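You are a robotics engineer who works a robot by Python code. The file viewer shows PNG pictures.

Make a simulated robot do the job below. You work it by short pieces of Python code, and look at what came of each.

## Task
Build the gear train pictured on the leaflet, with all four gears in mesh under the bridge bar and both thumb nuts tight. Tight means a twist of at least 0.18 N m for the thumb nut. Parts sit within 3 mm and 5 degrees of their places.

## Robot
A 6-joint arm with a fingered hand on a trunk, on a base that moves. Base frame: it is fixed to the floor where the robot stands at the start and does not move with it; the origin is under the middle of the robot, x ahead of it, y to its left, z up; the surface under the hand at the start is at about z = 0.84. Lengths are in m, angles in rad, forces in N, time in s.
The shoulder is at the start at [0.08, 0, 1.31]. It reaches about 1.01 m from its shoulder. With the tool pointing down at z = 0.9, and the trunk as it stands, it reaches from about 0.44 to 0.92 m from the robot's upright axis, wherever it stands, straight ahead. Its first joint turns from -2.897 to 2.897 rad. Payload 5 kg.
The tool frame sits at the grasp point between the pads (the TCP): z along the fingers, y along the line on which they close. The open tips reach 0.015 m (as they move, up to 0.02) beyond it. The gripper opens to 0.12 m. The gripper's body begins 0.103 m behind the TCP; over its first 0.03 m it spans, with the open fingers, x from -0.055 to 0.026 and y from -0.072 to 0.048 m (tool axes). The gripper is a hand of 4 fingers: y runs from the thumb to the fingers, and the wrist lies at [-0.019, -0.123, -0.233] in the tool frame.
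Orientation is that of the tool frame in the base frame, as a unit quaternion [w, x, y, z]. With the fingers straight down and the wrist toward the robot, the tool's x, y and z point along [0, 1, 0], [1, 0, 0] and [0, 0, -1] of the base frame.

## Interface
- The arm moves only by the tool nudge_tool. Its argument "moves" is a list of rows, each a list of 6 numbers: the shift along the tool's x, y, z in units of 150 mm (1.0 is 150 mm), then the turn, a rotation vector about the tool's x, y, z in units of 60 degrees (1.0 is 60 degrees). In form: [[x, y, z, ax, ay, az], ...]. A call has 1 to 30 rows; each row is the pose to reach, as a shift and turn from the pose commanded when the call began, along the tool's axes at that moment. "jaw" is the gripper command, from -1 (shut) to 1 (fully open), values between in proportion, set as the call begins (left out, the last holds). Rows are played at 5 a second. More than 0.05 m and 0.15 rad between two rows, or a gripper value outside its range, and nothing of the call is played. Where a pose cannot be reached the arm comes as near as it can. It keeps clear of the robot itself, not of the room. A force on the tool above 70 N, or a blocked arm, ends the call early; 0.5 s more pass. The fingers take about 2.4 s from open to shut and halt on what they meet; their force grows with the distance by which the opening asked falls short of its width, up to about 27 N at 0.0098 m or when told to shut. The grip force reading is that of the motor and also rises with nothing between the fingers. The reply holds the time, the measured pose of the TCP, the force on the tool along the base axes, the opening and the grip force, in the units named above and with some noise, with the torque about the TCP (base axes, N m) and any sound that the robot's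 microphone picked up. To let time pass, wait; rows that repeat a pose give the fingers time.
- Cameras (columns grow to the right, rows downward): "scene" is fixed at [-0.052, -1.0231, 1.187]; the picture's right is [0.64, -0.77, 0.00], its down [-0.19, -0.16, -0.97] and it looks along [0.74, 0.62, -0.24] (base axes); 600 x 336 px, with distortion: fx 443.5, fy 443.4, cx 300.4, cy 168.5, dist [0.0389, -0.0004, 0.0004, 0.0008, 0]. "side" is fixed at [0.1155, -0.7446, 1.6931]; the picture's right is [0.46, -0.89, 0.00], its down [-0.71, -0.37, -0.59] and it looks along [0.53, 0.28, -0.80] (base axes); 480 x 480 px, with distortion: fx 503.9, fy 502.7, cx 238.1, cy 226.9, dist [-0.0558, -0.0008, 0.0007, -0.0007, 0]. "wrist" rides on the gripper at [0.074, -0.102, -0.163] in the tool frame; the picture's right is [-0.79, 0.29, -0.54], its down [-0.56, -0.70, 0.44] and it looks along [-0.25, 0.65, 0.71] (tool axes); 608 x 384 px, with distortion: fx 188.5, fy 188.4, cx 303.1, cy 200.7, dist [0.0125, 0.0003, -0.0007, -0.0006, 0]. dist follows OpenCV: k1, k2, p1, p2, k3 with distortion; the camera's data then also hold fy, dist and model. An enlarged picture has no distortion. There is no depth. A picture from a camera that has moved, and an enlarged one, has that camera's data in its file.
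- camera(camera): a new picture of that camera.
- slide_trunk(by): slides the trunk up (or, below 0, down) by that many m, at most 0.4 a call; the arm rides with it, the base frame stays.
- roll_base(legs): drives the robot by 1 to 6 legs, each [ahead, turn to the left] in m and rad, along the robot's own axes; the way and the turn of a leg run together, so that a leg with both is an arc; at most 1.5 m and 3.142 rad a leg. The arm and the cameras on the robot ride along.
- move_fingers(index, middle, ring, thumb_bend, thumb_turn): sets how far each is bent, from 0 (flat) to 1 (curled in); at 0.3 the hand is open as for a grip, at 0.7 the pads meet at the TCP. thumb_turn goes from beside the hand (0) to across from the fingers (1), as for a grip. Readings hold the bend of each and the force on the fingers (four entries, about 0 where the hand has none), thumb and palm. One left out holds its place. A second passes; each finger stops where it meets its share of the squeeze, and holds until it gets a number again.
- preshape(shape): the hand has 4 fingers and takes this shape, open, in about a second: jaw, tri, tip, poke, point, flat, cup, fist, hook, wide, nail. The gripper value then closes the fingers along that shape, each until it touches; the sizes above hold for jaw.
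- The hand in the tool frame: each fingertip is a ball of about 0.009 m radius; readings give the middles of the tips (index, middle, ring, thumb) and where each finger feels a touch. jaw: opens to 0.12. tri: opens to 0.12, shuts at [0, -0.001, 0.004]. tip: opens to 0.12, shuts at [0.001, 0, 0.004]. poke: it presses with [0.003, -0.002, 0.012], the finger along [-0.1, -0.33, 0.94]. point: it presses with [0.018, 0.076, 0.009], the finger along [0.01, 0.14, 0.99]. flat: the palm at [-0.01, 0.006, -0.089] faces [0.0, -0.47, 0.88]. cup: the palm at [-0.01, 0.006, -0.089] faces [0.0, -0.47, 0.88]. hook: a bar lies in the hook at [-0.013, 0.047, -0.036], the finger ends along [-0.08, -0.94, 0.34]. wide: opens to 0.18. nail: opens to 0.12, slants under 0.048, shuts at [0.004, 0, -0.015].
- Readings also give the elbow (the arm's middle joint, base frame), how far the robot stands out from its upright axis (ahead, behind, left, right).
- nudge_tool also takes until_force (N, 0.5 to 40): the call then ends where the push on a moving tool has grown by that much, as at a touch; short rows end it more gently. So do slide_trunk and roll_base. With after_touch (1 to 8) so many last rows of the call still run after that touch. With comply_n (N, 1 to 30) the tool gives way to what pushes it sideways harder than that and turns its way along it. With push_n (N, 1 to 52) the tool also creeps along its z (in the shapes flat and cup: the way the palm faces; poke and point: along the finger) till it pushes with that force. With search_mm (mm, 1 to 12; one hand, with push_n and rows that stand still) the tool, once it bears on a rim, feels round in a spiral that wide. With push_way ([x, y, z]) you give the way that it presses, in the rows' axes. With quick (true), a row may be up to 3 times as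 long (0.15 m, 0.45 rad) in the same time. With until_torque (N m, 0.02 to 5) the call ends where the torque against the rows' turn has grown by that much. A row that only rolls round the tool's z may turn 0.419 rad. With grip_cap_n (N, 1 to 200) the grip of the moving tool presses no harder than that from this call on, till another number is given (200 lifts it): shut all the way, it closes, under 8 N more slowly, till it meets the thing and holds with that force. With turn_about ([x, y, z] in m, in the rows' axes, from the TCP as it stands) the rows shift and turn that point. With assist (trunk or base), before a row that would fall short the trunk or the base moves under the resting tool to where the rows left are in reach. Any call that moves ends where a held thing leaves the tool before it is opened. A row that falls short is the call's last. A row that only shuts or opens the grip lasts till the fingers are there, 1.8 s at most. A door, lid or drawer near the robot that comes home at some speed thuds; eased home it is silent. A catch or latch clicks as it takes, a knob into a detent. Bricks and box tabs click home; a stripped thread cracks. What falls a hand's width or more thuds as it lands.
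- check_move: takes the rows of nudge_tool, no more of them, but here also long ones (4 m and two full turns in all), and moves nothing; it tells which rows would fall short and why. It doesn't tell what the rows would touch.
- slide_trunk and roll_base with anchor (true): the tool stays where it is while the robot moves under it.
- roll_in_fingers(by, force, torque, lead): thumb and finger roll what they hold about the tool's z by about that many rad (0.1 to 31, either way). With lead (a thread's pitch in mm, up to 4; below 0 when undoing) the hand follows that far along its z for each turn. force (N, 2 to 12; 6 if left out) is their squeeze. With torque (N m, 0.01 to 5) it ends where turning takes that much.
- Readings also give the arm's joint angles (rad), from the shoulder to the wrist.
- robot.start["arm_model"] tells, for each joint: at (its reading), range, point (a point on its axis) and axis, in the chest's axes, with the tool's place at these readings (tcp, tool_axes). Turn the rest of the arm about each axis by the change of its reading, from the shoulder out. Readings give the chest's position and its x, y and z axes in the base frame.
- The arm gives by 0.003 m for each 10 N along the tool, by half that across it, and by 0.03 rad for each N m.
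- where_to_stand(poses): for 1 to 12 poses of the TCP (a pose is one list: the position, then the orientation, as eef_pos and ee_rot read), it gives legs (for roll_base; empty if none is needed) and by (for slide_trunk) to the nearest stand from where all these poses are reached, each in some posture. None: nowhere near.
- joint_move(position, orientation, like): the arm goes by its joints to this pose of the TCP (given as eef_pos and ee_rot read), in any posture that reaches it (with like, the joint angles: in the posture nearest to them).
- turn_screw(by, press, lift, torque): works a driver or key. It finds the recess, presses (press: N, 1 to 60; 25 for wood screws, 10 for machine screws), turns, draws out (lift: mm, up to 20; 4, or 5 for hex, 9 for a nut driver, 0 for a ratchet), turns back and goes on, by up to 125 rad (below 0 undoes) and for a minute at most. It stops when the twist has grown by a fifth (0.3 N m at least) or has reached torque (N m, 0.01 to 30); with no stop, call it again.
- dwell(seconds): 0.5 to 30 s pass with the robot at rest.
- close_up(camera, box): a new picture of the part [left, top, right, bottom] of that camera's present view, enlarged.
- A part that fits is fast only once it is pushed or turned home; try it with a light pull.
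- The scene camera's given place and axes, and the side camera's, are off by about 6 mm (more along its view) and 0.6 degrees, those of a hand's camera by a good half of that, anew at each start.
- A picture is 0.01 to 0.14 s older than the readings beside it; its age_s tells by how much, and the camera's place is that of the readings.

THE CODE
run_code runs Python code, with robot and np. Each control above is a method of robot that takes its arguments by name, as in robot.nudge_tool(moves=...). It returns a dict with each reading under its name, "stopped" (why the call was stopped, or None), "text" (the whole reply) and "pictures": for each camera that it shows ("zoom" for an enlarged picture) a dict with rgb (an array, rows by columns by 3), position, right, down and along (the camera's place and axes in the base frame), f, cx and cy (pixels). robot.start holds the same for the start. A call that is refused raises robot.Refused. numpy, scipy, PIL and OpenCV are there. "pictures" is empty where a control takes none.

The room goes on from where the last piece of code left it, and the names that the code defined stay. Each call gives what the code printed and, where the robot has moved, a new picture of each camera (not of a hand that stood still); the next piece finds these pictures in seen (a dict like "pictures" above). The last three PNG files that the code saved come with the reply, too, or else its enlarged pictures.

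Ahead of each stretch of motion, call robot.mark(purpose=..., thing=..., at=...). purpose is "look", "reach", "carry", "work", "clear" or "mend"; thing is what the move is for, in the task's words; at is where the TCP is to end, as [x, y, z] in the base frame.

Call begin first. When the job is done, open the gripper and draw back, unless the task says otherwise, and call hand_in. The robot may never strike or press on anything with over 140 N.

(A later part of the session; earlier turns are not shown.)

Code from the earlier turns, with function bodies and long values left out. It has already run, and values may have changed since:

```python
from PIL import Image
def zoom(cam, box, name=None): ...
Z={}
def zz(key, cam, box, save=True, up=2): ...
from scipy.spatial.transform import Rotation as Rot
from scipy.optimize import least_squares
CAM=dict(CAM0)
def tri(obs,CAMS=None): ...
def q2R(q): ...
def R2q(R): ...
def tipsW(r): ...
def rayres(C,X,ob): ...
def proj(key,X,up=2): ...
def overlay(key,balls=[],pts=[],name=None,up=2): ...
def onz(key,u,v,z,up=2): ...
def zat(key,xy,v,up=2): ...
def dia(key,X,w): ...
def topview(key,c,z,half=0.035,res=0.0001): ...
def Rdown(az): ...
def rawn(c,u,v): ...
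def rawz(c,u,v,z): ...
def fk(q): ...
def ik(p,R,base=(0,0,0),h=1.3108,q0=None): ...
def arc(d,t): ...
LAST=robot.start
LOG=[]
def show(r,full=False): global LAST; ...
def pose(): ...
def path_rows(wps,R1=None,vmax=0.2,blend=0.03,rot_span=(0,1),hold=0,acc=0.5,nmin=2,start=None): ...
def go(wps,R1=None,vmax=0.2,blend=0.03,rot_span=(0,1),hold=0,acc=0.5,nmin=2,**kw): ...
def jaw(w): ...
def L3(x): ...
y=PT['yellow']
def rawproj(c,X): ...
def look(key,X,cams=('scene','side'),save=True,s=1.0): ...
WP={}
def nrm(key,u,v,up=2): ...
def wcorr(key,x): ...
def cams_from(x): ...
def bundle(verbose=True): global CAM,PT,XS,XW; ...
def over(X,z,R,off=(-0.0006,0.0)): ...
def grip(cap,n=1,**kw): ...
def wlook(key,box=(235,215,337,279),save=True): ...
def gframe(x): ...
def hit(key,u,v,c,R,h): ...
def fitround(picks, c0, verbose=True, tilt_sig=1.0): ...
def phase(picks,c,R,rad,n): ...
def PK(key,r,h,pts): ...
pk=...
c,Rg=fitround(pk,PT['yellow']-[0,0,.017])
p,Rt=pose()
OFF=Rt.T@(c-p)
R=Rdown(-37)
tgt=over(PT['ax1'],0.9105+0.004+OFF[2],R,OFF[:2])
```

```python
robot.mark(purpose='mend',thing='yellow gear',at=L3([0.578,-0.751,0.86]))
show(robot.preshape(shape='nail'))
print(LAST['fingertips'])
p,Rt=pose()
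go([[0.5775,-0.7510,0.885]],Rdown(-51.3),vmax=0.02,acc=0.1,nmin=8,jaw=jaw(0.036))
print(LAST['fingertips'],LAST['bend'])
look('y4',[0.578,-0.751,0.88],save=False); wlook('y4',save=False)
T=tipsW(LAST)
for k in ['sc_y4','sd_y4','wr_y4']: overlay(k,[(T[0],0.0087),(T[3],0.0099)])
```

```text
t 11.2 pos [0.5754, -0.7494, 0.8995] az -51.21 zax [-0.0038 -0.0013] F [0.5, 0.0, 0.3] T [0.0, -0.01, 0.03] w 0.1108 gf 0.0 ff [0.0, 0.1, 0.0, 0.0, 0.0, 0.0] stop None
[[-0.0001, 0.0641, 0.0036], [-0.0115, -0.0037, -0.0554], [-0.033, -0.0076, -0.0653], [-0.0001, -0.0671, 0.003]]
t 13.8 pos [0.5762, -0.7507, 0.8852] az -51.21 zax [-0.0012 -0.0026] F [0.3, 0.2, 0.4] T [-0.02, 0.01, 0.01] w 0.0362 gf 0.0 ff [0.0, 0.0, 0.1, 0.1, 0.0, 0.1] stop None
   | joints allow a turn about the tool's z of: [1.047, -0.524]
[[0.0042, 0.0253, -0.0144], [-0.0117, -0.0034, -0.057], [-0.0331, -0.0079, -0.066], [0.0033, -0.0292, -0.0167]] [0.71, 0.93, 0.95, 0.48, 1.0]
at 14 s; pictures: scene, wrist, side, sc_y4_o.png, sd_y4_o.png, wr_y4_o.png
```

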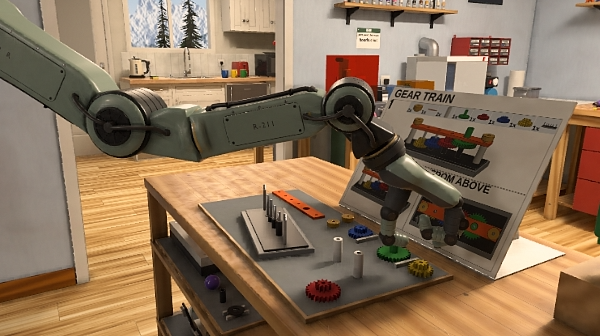

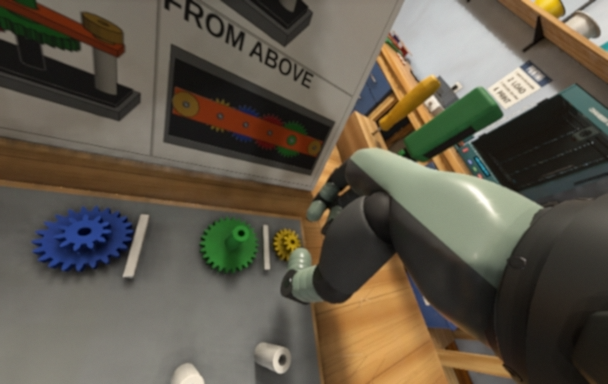

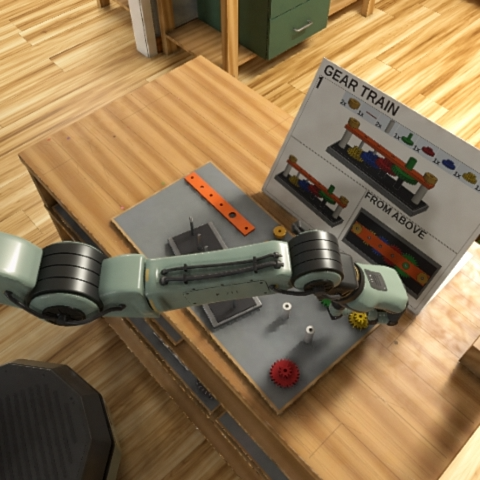

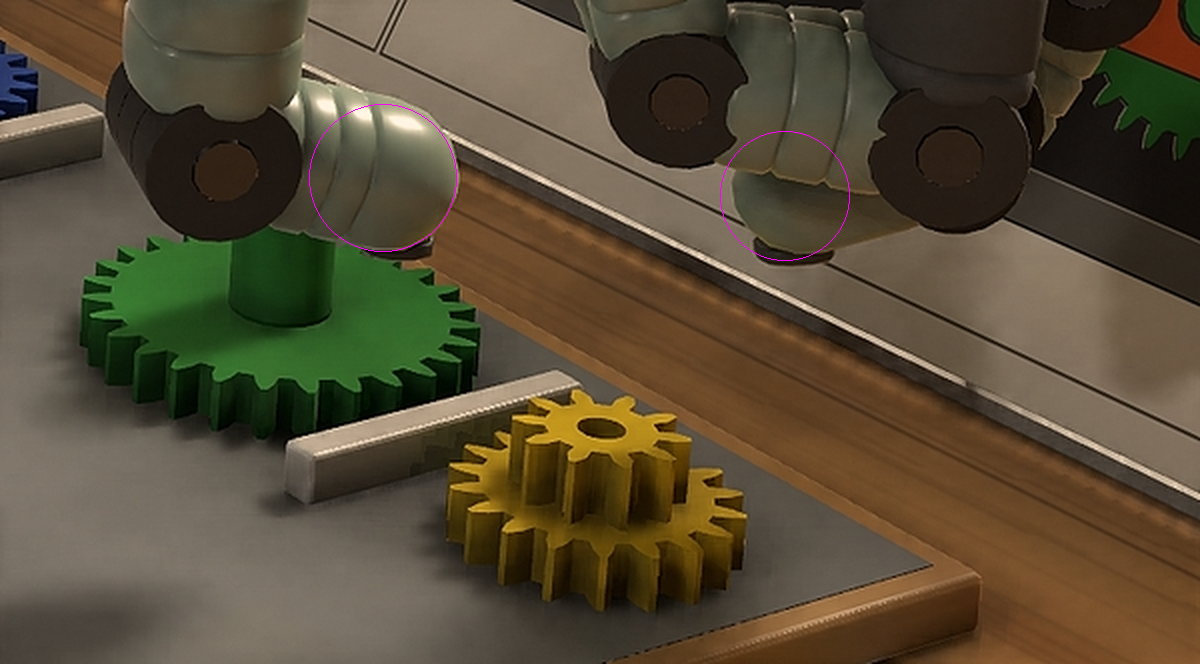

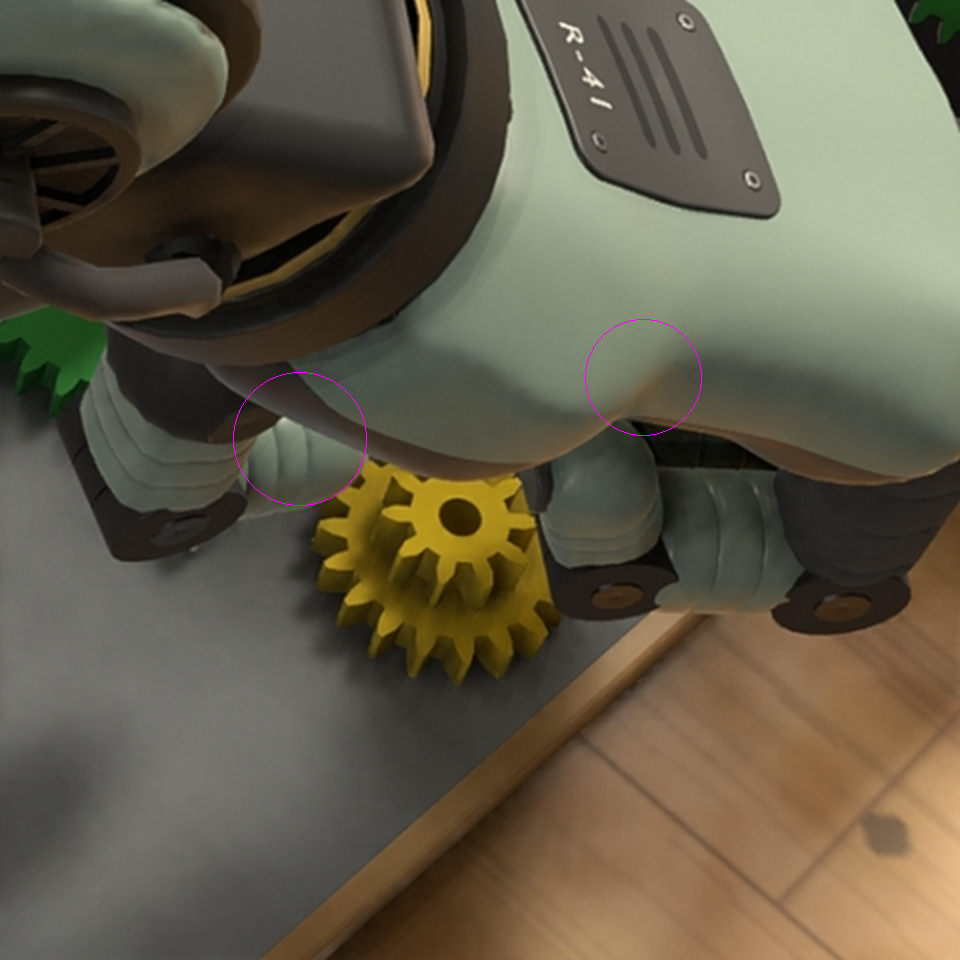

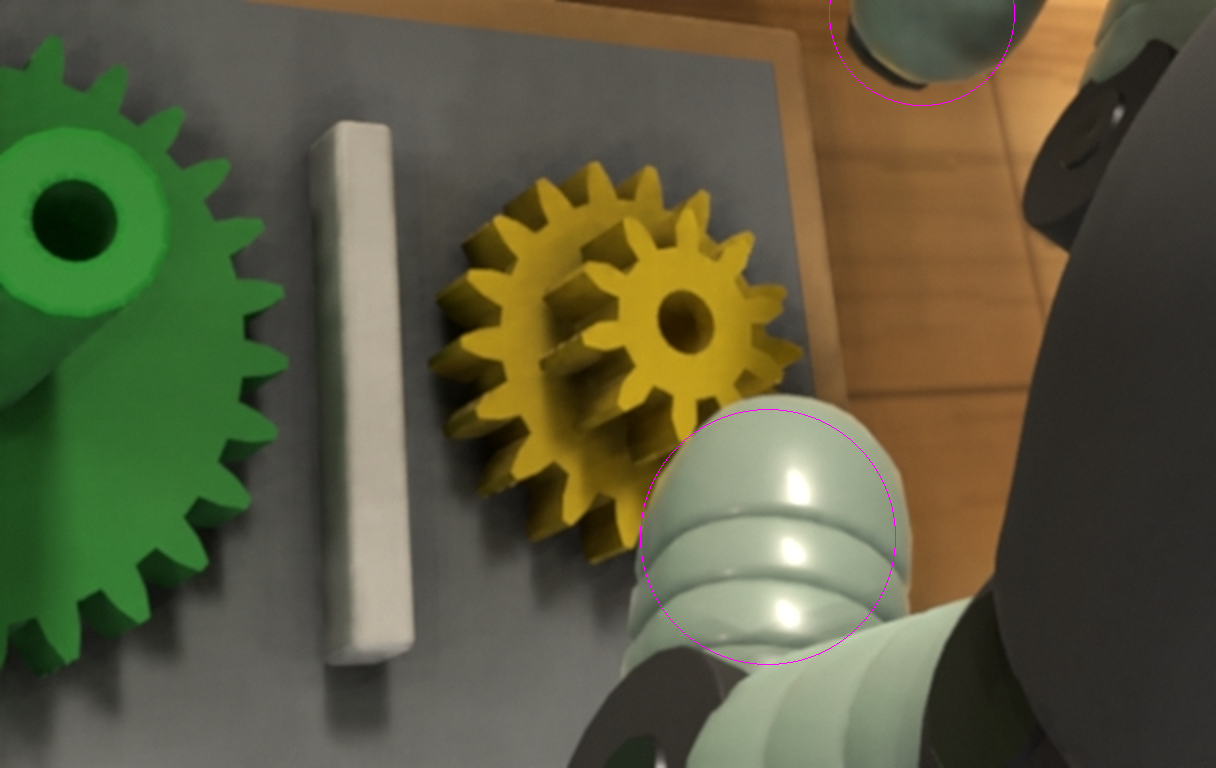

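```python
def crop(key,box,name,up=5,gamma=0.7):
    a=Z[key]['rgb']; a=(255*(a/255.)**gamma).astype(np.uint8)
    im=Image.fromarray(a).crop([b//2 for b in box]); im=im.resize((im.width*up,im.height*up),Image.LANCZOS); im.save(name)
crop('sc_y2',(380,280,880,600),'c1.png'); crop('sc_y4',(280,80,900,300),'c2.png',up=4)
X,e=tri([nrm('sc_y4',603,428),nrm('sd_y4',460,517),nrm('wr_y4',686,322)]);print(X,e)
print(tri([nrm('sc_y4',603,428),nrm('sd_y4',460,517)]))
p,Rt=pose()
def ontoolx(key,u,v,x,pose_=None):
    p,Rt=pose_ or pose(); cam,n=nrm(key,u,v); o,Rc=CAM[cam]; d=Rt.T@Rc@np.array([n[0],n[1],1]); ol=Rt.T@(o-p); return ol+d*(x-ol[0])/d[0]
print('thumb nail',ontoolx('sc_y4',431,250,0.0033-0.004),ontoolx('sc_y4',365,255,0.0033-0.004),'IP',ontoolx('sc_y4',225,240,0.0033-0.01))
print('index nail',ontoolx('sc_y4',755,250,0.0042-0.002),ontoolx('sc_y4',832,259,0.0042-0.002),ontoolx('sc_y4',785,264,0.0042-0.004))
for t in LOG[3:6]: print(t)
```

```text
[ 0.5797 -0.7515  0.8662] 0.00043447328268648994
(array([ 0.5796, -0.7514,  0.8661]), np.float64(3.178376313542535e-05))
thumb nail [-0.0007 -0.0231 -0.0081] [-0.0007 -0.0319 -0.0073] IP [-0.0067 -0.052  -0.0119]
index nail [ 0.0022  0.0212 -0.0074] [ 0.0022  0.0317 -0.0062] [ 0.0002  0.0248 -0.0063]
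time: 7.1
eef_pos: [0.5759, -0.7504, 0.8711]
ee_rot: [0.001, 0.943, 0.331, -0.002]
force: [-1.0, 1.2, -0.7]
torque: [-0.01, 0.01, 0.0]
grip_width: 0.0407
grip_force: 0.0
shape: tip
bend: [0.56, 0.93, 0.95, 0.57, 1.0]
finger forces: [0.1, 0.1, 0.0, 0.1, 0.0, 0.0]
fingertips: [[-0.0011, 0.0295, 0.0048], [-0.0122, -0.0039, -0.0557], [-0.0338, -0.0086, -0.0654], [-0.0002, -0.0304, 0.0042]]
joint angles: [0.358, 0.885, 0.0, 0.864, 0.096, -1.11, -0.162]
elbow: [0.3127, -0.3711, 1.083]
joints allow a turn about the tool's z of: [1.047, -0.524]
trunk travel left (down, up): [-0.589, 0.251]
robot x, y, heading: [0.0785, -0.0255, -0.68]
stands out: [0.903, 0.296, 0.338, 0.338]
chest position: [0.0798, -0.0282, 1.3111]
chest axes: [[0.7749, -0.6321, -0.0001], [0.6321, 0.7749, 0.0001], [0.0001, -0.0001, 1.0]]
time: 9.0
eef_pos: [0.5758, -0.7511, 0.8711]
ee_rot: [0.001, 0.944, 0.331, -0.002]
force: [-1.0, 0.0, 0.8]
mean force: [-0.1, -0.05, 0.53]
torque: [-0.04, 0.0, -0.02]
grip_width: 0.0198
grip_force: 10.2
shape: tip
bend: [0.63, 0.97, 0.99, 0.65, 1.0]
finger forces: [8.8, 0.1, 0.1, 0.0, 7.3, 0.1]
fingertips: [[0.0023, 0.0192, 0.0034], [-0.011, -0.0031, -0.0632], [-0.0327, -0.0092, -0.072], [-0.0001, -0.0158, 0.0029]]
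touch: [[0.0017, 0.0151, 0.0084], -, -, [0.0002, -0.0111, 0.0057]]
joint angles: [0.358, 0.883, 0.0, 0.867, 0.096, -1.112, -0.162]
elbow: [0.3127, -0.3711, 1.083]
joints allow a turn about the tool's z of: [1.047, -0.524]
trunk travel left (down, up): [-0.589, 0.251]
robot x, y, heading: [0.0785, -0.0255, -0.68]
stands out: [0.896, 0.296, 0.338, 0.338]
chest position: [0.0796, -0.028, 1.3112]
chest axes: [[0.7749, -0.6321, 0.0001], [0.6321, 0.7749, 0.0001], [-0.0001, 0.0, 1.0]]
time: 10.2
eef_pos: [0.5765, -0.7507, 0.9004]
ee_rot: [0.0, 0.943, 0.332, -0.001]
force: [-1.0, -0.8, 0.1]
torque: [0.03, 0.01, 0.0]
grip_width: 0.0066
grip_force: 0.1
shape: tip
bend: [0.65, 0.93, 0.95, 0.69, 1.0]
finger forces: [0.0, 0.0, 0.0, 0.0, 0.0, 0.1]
fingertips: [[0.0019, 0.0134, 0.0052], [-0.0115, -0.0037, -0.0554], [-0.033, -0.0076, -0.0653], [0.0004, -0.0104, 0.0033]]
joint angles: [0.358, 0.892, 0.0, 0.939, 0.093, -1.192, -0.154]
elbow: [0.3123, -0.3732, 1.0819]
joints allow a turn about the tool's z of: [1.047, -0.524]
trunk travel left (down, up): [-0.589, 0.251]
robot x, y, heading: [0.0785, -0.0255, -0.68]
stands out: [0.893, 0.296, 0.338, 0.338]
chest position: [0.0793, -0.0294, 1.3097]
chest axes: [[0.7749, -0.6321, -0.0011], [0.6321, 0.7749, 0.0004], [0.0006, -0.001, 1.0]]
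stopped in row 4: the held thing left the tool; the commanded pose is now the measured one
at 14 s; pictures: c1.png, c2.png
```

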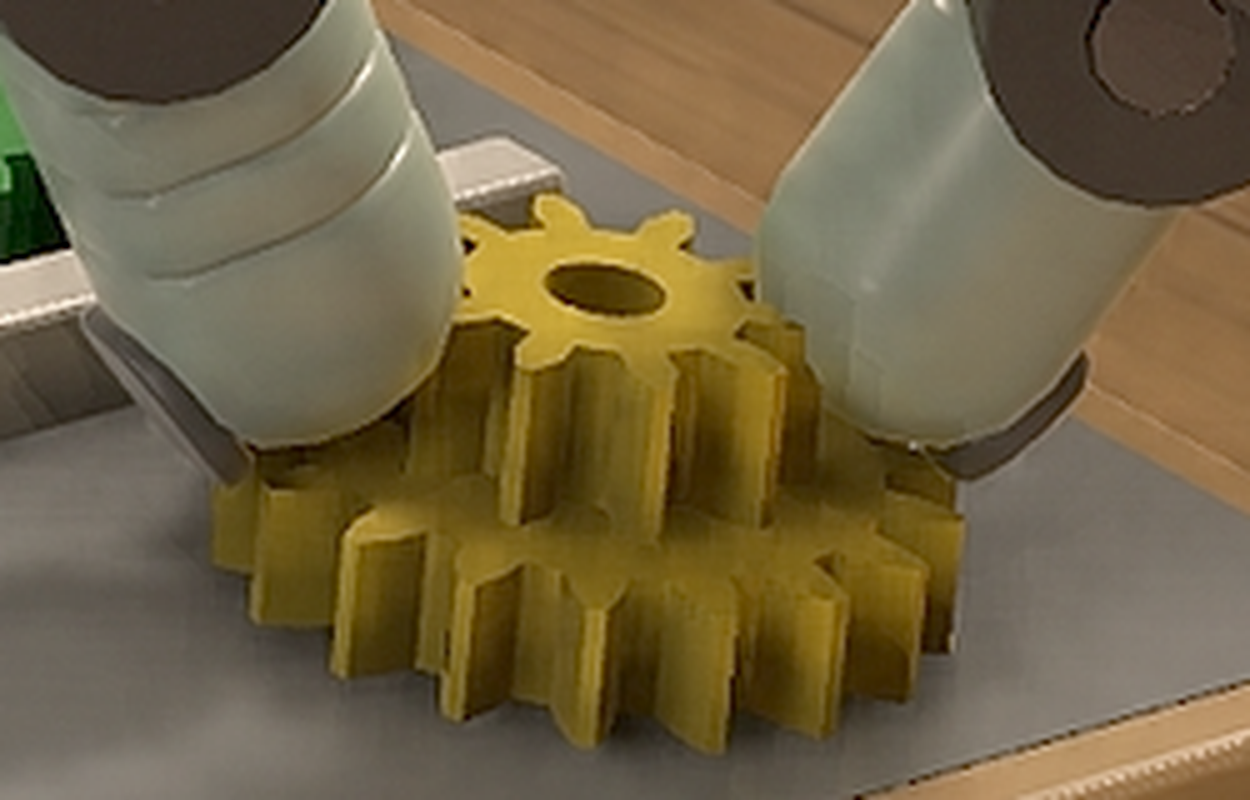

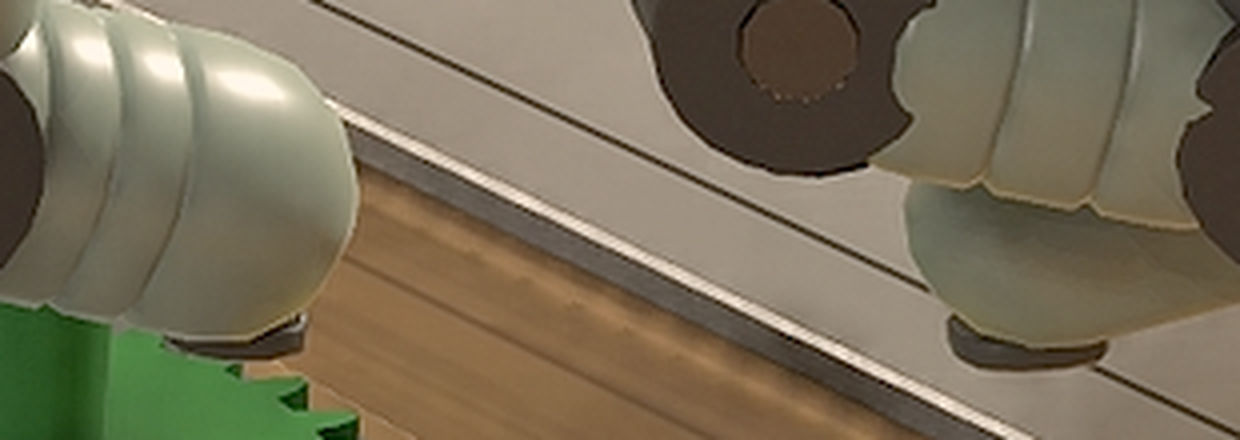

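```python
YG=np.array([0.5796,-0.7514,0.8661])
R=Rdown(-51.3)
t=over(YG,0.8535,R,(0.0038,-0.001))
robot.mark(purpose='mend',thing='yellow gear',at=L3(t))
go([t+[0,0,0.018],t],R,vmax=0.04,acc=0.15,blend=0.01,hold=1,jaw=jaw(0.031))
print(t,LAST['fingertips'])
look('y5',YG,cams=['scene']); wlook('y5',box=(245,195,347,259))
p,Rt=pose(); print(Rt.T@(YG-p))
```

```text
t 15.5 pos [0.5798, -0.7557, 0.8545] az -51.21 zax [-0.0038 -0.0013] F [-0.2, 0.8, 0.1] T [0.0, -0.04, 0.0] w 0.0313 gf 0.0 ff [0.0, 0.0, 0.1, 0.0, 0.0, 0.0] stop None
   | joints allow a turn about the tool's z of: [0.873, -0.349]
[ 0.5773 -0.7546  0.8535] [[0.0042, 0.0253, -0.0144], [-0.0125, -0.0048, -0.0545], [-0.0324, -0.0084, -0.0647], [0.0032, -0.0248, -0.0173]]
[ 0.0025 -0.0035 -0.0116]
at 16 s; pictures: scene, wrist, side, sc_y5.png, wr_y5.png
```

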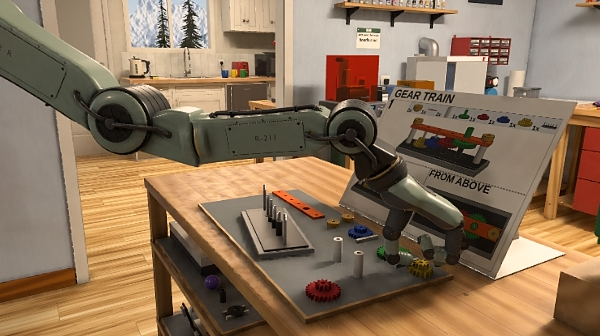

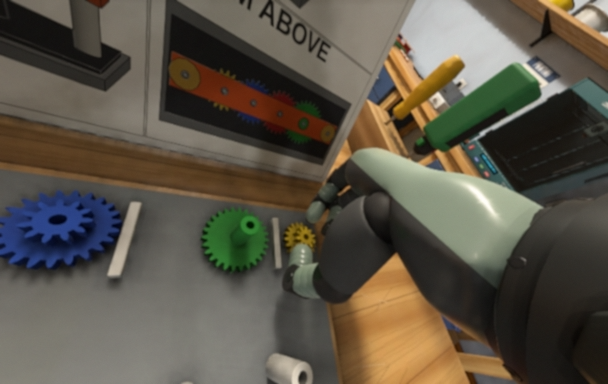

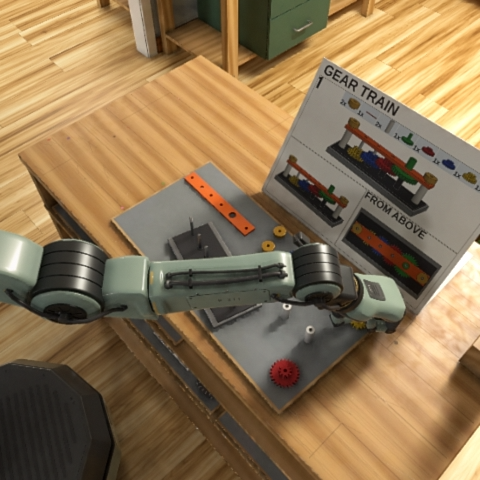

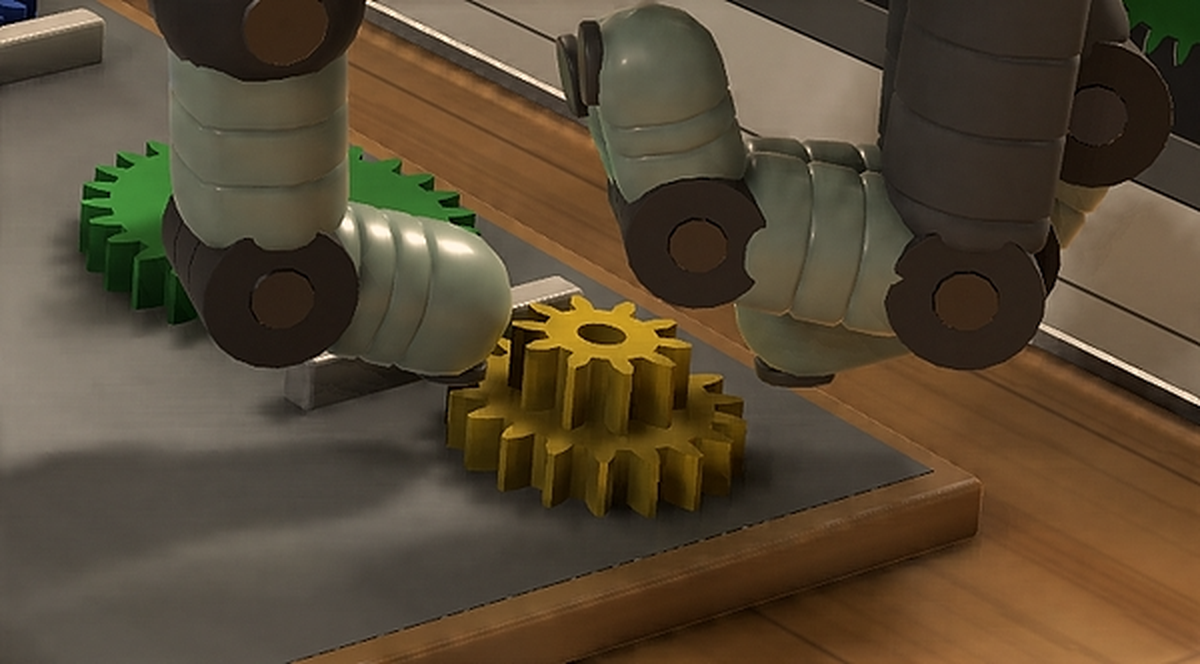

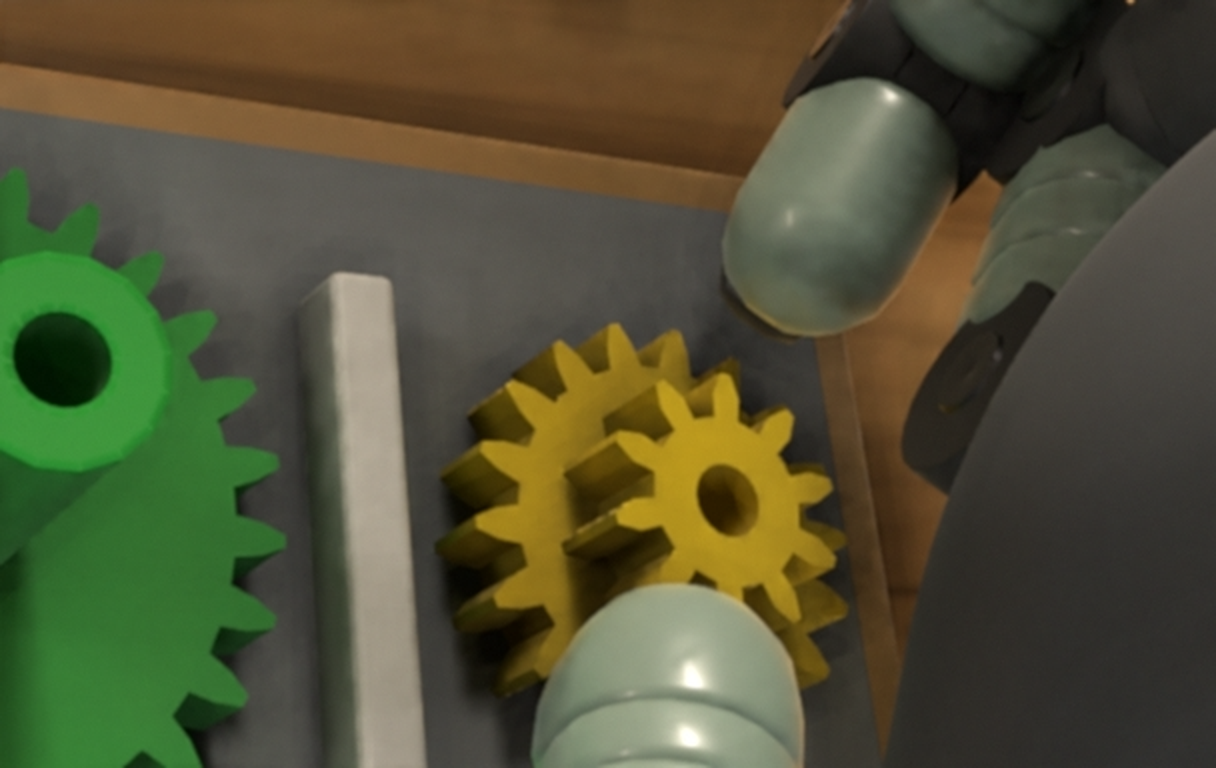

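```python
def rel(d,drot=0,n=3,hold=1,**kw):
    # d: shift in tool axes (m); drot: turn about tool z (deg)
    u=(1-np.cos(np.pi*np.arange(1,n+1)/n))/2
    rows=[[d[0]*s/0.15,d[1]*s/0.15,d[2]*s/0.15,0,0,drot*s/60] for s in u]
    return show(robot.nudge_tool(moves=rows+[rows[-1]]*hold,**kw))
rel([-0.0012,-0.0035,0.0025],jaw=jaw(0.0265),hold=2)
print(LAST['fingertips'])
look('y6',YG,cams=['scene']); wlook('y6',box=(245,195,347,259))
p,Rt=pose(); print(Rt.T@(YG-p))
```

```text
t 16.7 pos [0.5756, -0.7528, 0.8514] az -51.21 zax [0.0024 0.0051] F [0.6, -0.5, -0.1] T [0.0, -0.02, 0.0] w 0.0269 gf 0.1 ff [0.1, 0.0, 0.0, 0.0, 0.1, 0.0] stop None
   | mean force: [-0.16, 0.19, 0.05]
   | joints allow a turn about the tool's z of: [0.873, -0.349]
[[0.0045, 0.0231, -0.0148], [-0.0125, -0.0049, -0.0556], [-0.0326, -0.0084, -0.0649], [0.0032, -0.0228, -0.0162]]
[ 0.0041  0.0014 -0.0147]
at 17 s; pictures: scene, wrist, side, sc_y6.png, wr_y6.png
```

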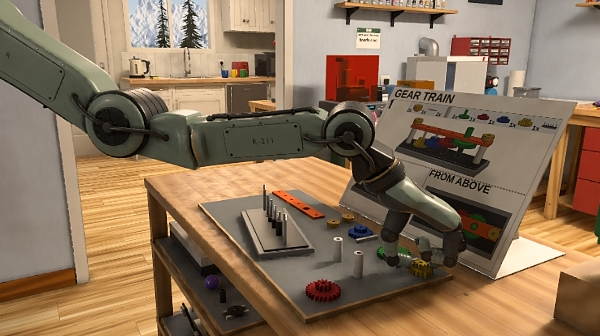

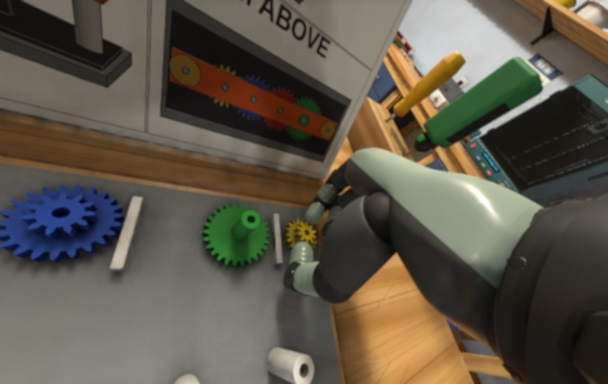

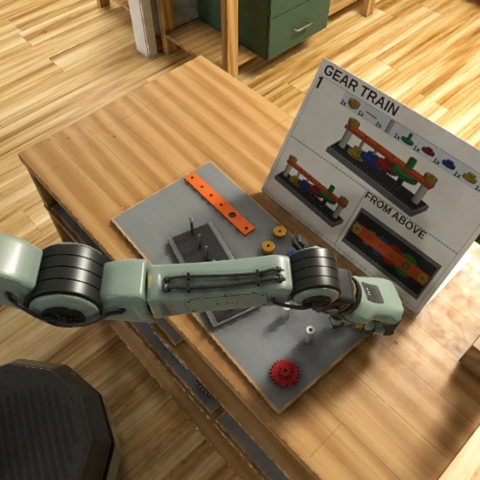

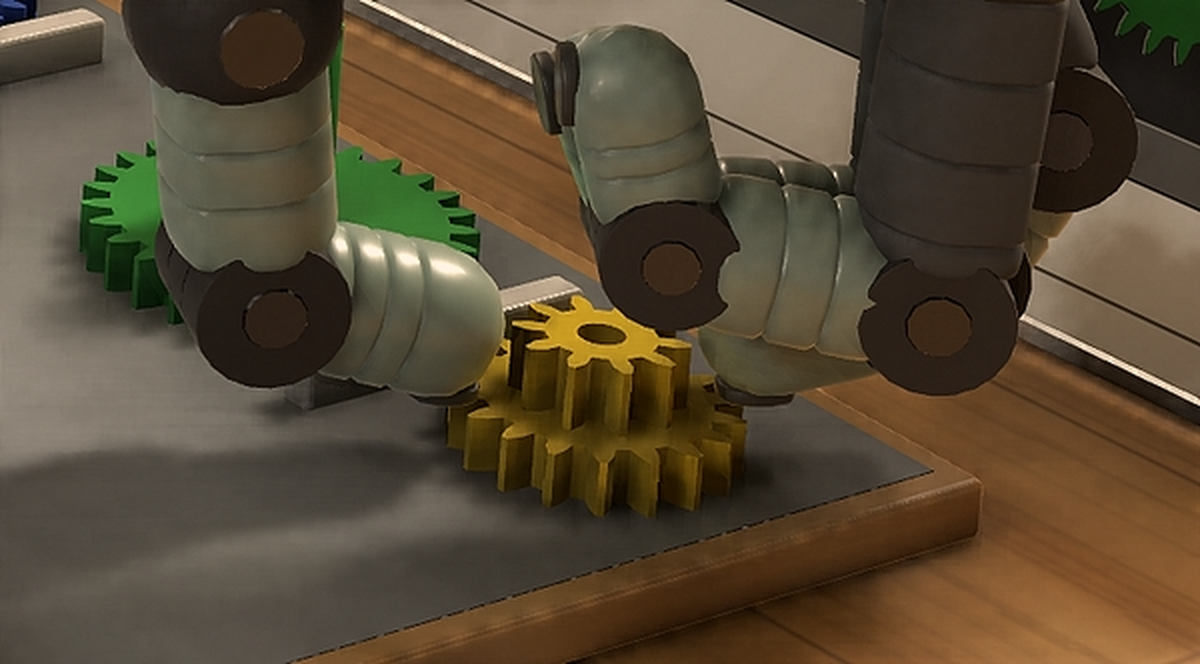

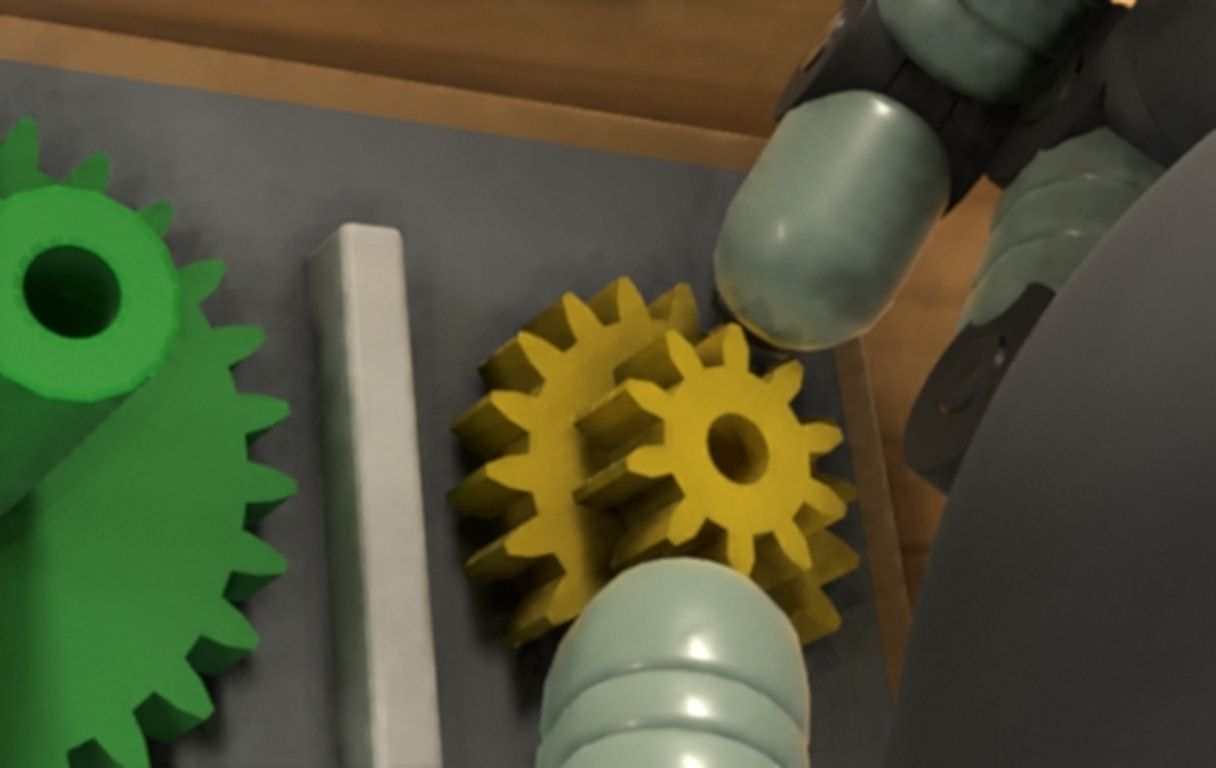

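```python
show(robot.nudge_tool(moves=[[0]*6]*3,push_n=2))
show(robot.nudge_tool(moves=[[0]*6]*2,push_n=2,jaw=-1,grip_cap_n=7))
print(LAST['fingertips'])
look('y7',YG,cams=['scene']); wlook('y7',box=(245,195,347,259))
p,Rt=pose(); print(Rt.T@(YG-p))
```

```text
t 17.4 pos [0.576, -0.7529, 0.8503] az -51.21 zax [0.0031 0.0032] F [0.5, -1.6, 0.2] T [0.01, -0.01, 0.03] w 0.027 gf 0.0 ff [0.8, 0.1, 0.0, 0.0, 0.5, 0.1] stop None
   | mean force: [-0.32, -0.24, 0.49]
   | touch: [[0.0054, 0.0169, -0.006], -, -, [-0.0017, -0.0159, -0.0057]]
   | joints allow a turn about the tool's z of: [0.873, -0.349]
t 18.3 pos [0.5769, -0.7541, 0.8504] az -51.36 zax [0.0057 0.002 ] F [-0.6, -0.7, 1.5] T [0.04, -0.02, -0.04] w 0.0186 gf 6.6 ff [3.6, 0.0, 0.0, 0.0, 1.2, 0.0] stop None
   | mean force: [0.13, -0.94, 3.48]
   | touch: [[0.006, 0.0102, -0.0095], -, -, [0.0029, -0.014, -0.015]]
   | joints allow a turn about the tool's z of: [0.873, -0.349]
[[0.0046, 0.0159, -0.0155], [-0.0125, -0.0049, -0.0556], [-0.0326, -0.0084, -0.0649], [0.0032, -0.0228, -0.0162]]
[ 0.0039 -0.0004 -0.0157]
at 18 s; pictures: scene, wrist, side, sc_y7.png, wr_y7.png
```

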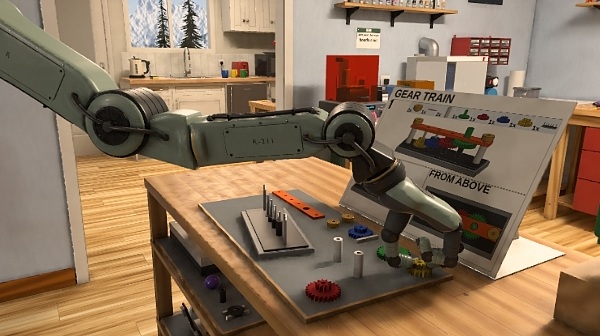

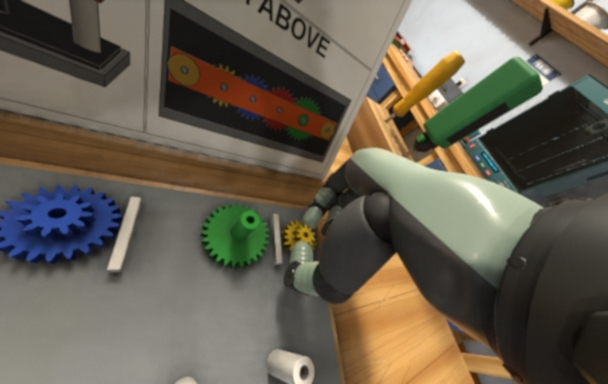

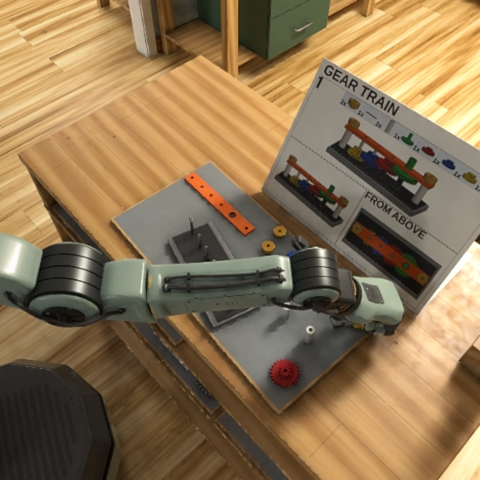

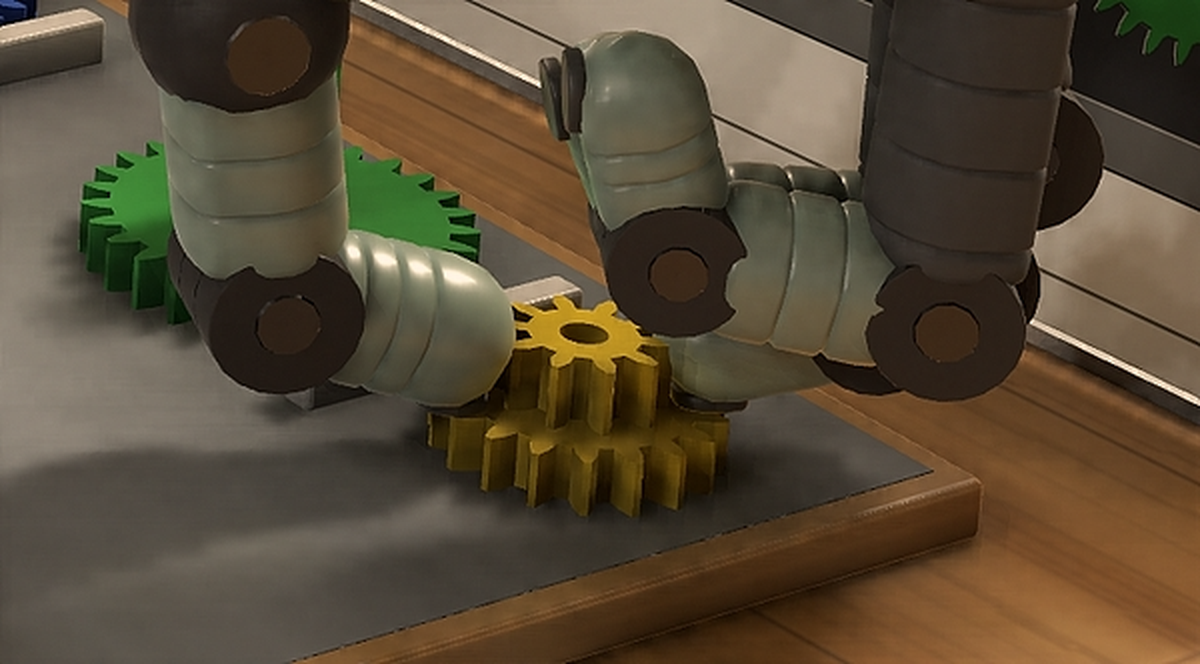

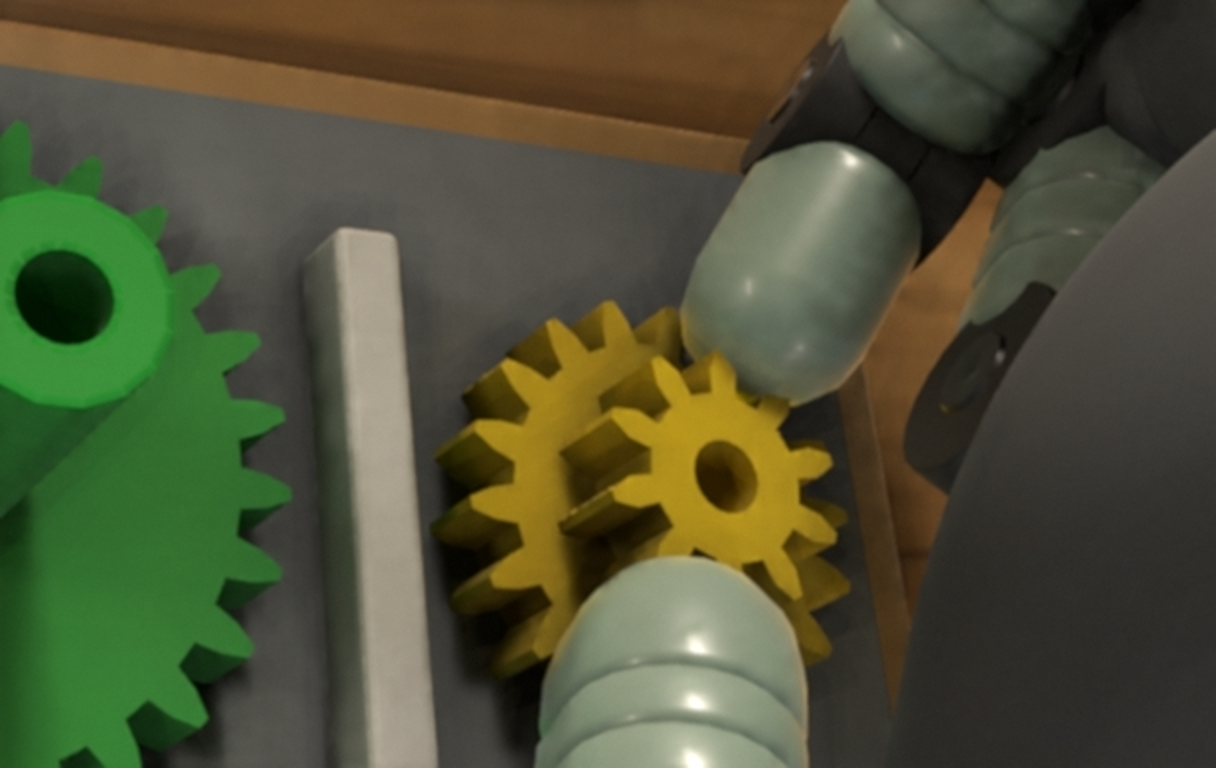

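```python
show(robot.nudge_tool(moves=[[0]*6]*3,jaw=-1,grip_cap_n=13))
print(LAST['fingertips'])
robot.mark(purpose='carry',thing='yellow gear',at=L3([0.572,-0.419,0.867]))
if min(LAST['finger forces'][0],LAST['finger forces'][4])>3:
    rel([0,0,-0.016],n=4,hold=0)
print(LAST['fingertips'])
look('y8',YG+[0,0,.01],cams=['scene']); wlook('y8',box=(245,195,347,259))
```

```text
t 19.3 pos [0.5747, -0.752, 0.8513] az -51.21 zax [0.0057 0.002 ] F [-0.3, 1.7, 2.7] T [-0.01, -0.05, 0.01] w 0.0172 gf 12.9 ff [11.1, 0.0, 0.0, 0.1, 11.4, 0.1] stop None
   | mean force: [-0.52, 0.6, 2.94]
   | touch: [[0.0023, 0.01, -0.0095], -, -, [0.0018, -0.0126, -0.012]]
   | joints allow a turn about the tool's z of: [0.873, -0.349]
[[0.0041, 0.0169, -0.0155], [-0.0114, -0.0038, -0.0679], [-0.0334, -0.0069, -0.0744], [0.0031, -0.0201, -0.0171]]
t 20.6 pos [0.5763, -0.7535, 0.8651] az -51.21 zax [0.0057 0.002 ] F [0.0, -0.4, -0.7] T [0.03, 0.0, -0.03] w 0.0142 gf 13.1 ff [10.9, 0.0, 0.0, 0.0, 11.1, 0.0] stop None
   | touch: [[0.004, 0.0102, -0.0072], -, -, [0.0013, -0.0118, -0.0068]]
   | joints allow a turn about the tool's z of: [1.047, -0.524]
[[0.0053, 0.0151, -0.0136], [-0.0113, -0.0033, -0.0693], [-0.0325, -0.0043, -0.0772], [0.0032, -0.0191, -0.0161]]
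at 21 s; pictures: scene, wrist, side, sc_y8.png, wr_y8.png
```

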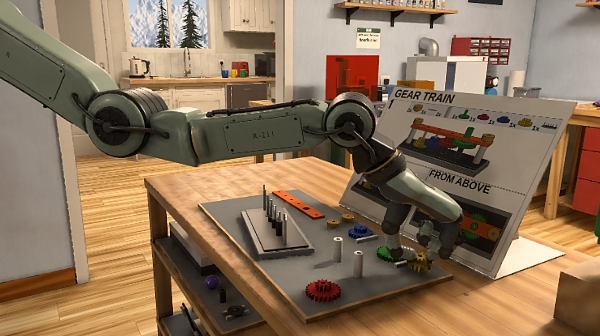

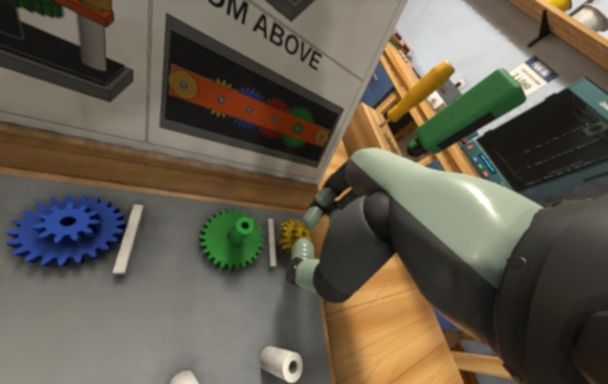

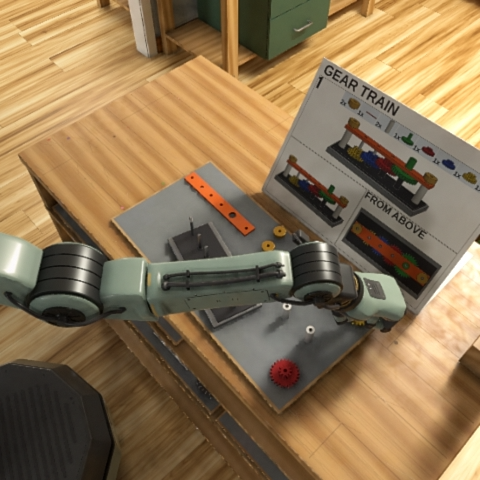

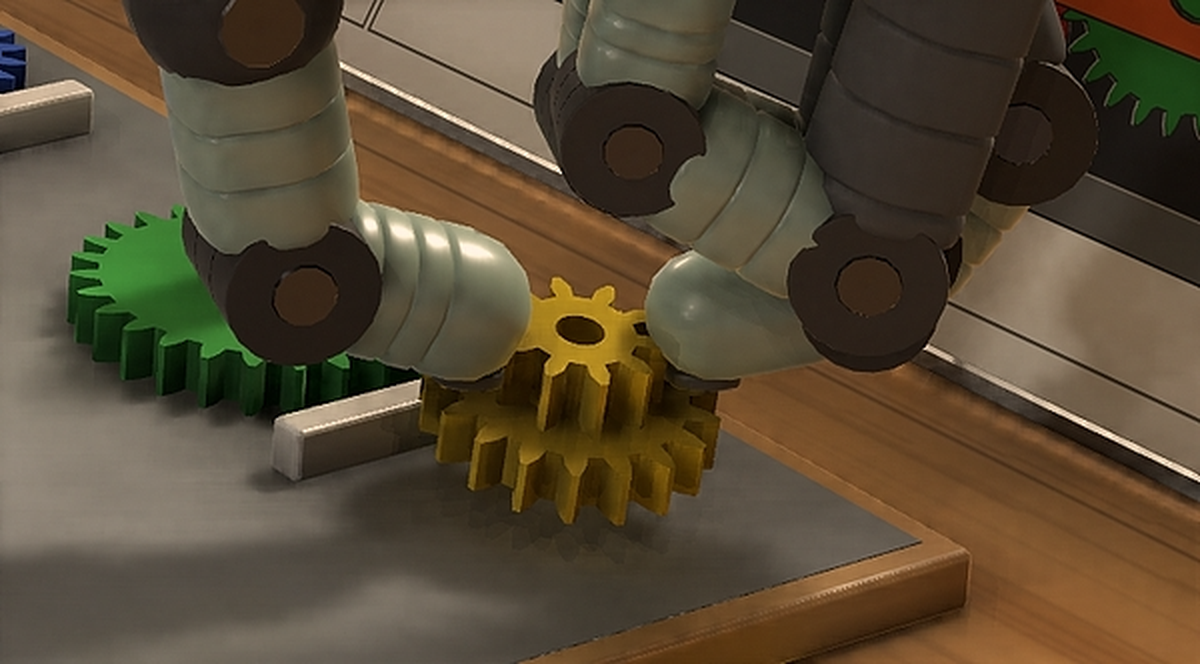

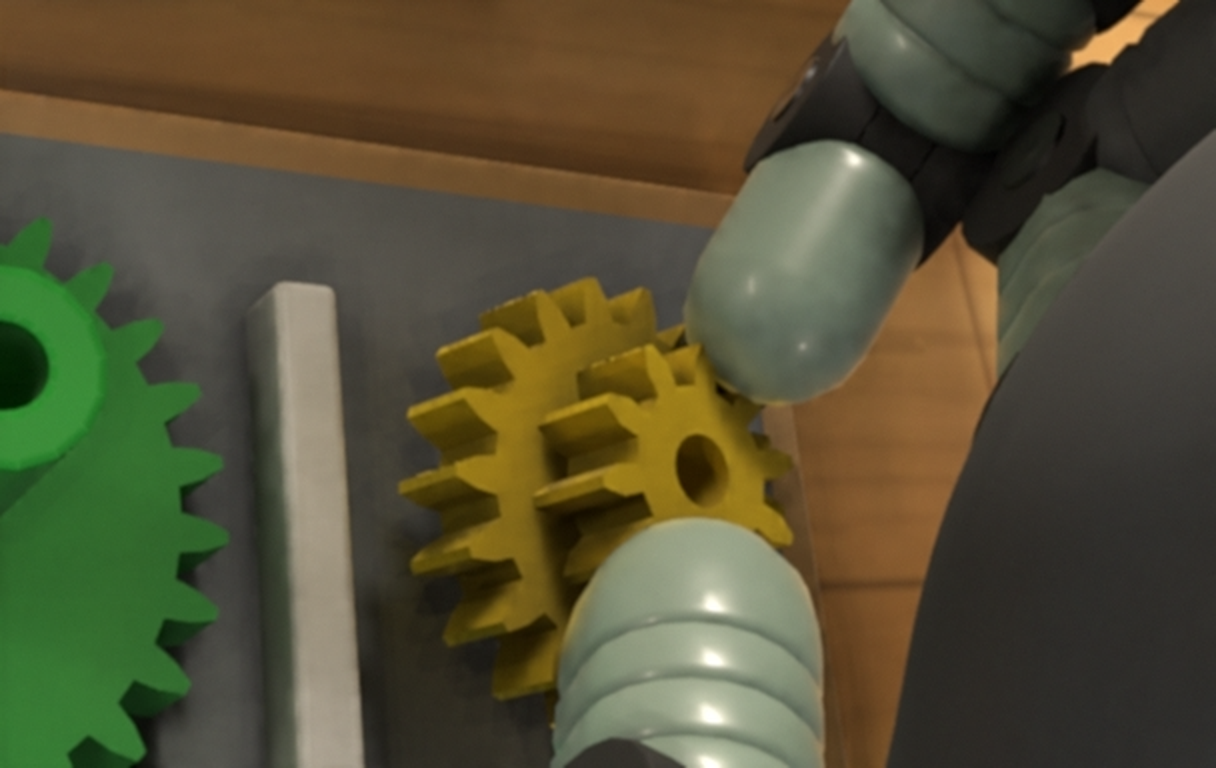

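```python
pk=PK('wr_y8',0,.017,[(701,469)])+PK('sc_y8',0,.017,[(580,330)])+PK('wr_y8',.012,.017,[(651,345),(609,393),(604,481),(789,540),(792,461)])\
 +PK('wr_y8',.02,.008,[(592,279),(538,291),(495,328),(466,388),(455,463),(469,544)])+PK('wr_y8',.02,0,[(481,317),(437,354),(407,414),(398,489),(412,568),(445,641),(494,696)])\
 +PK('sc_y8',.012,.017,[(557,279),(609,286),(604,384),(546,376)])+PK('sc_y8',.02,0,[(568,524),(620,526),(517,512),(472,489),(665,516),(438,461),(697,494)])
c,Rg=fitround(pk,YG-[0,0,.007]); print(phase(pk,c,Rg,.012,10),phase(pk,c,Rg,.02,18))
p,Rt=pose(); print('top in tool',Rt.T@(c+Rg[:,2]*0.017-p))
crop('sc_y8',(380,220,880,540),'c1.png')
```

```text
bottom centre [ 0.5816 -0.7467  0.8599] axis [-0.1432 -0.1504  0.9782] tilt deg 11.99 rms 0.16
 in tool [ 0.0084 -0.002   0.0052] [-0.2003  0.0295 -0.9793]
(np.float64(5.312327470613958), np.float64(0.9640407031344803)) (np.float64(7.474944462442709), np.float64(0.8956890717086029))
top in tool [ 0.0049 -0.0015 -0.0114]
at 21 s; pictures: c1.png
```

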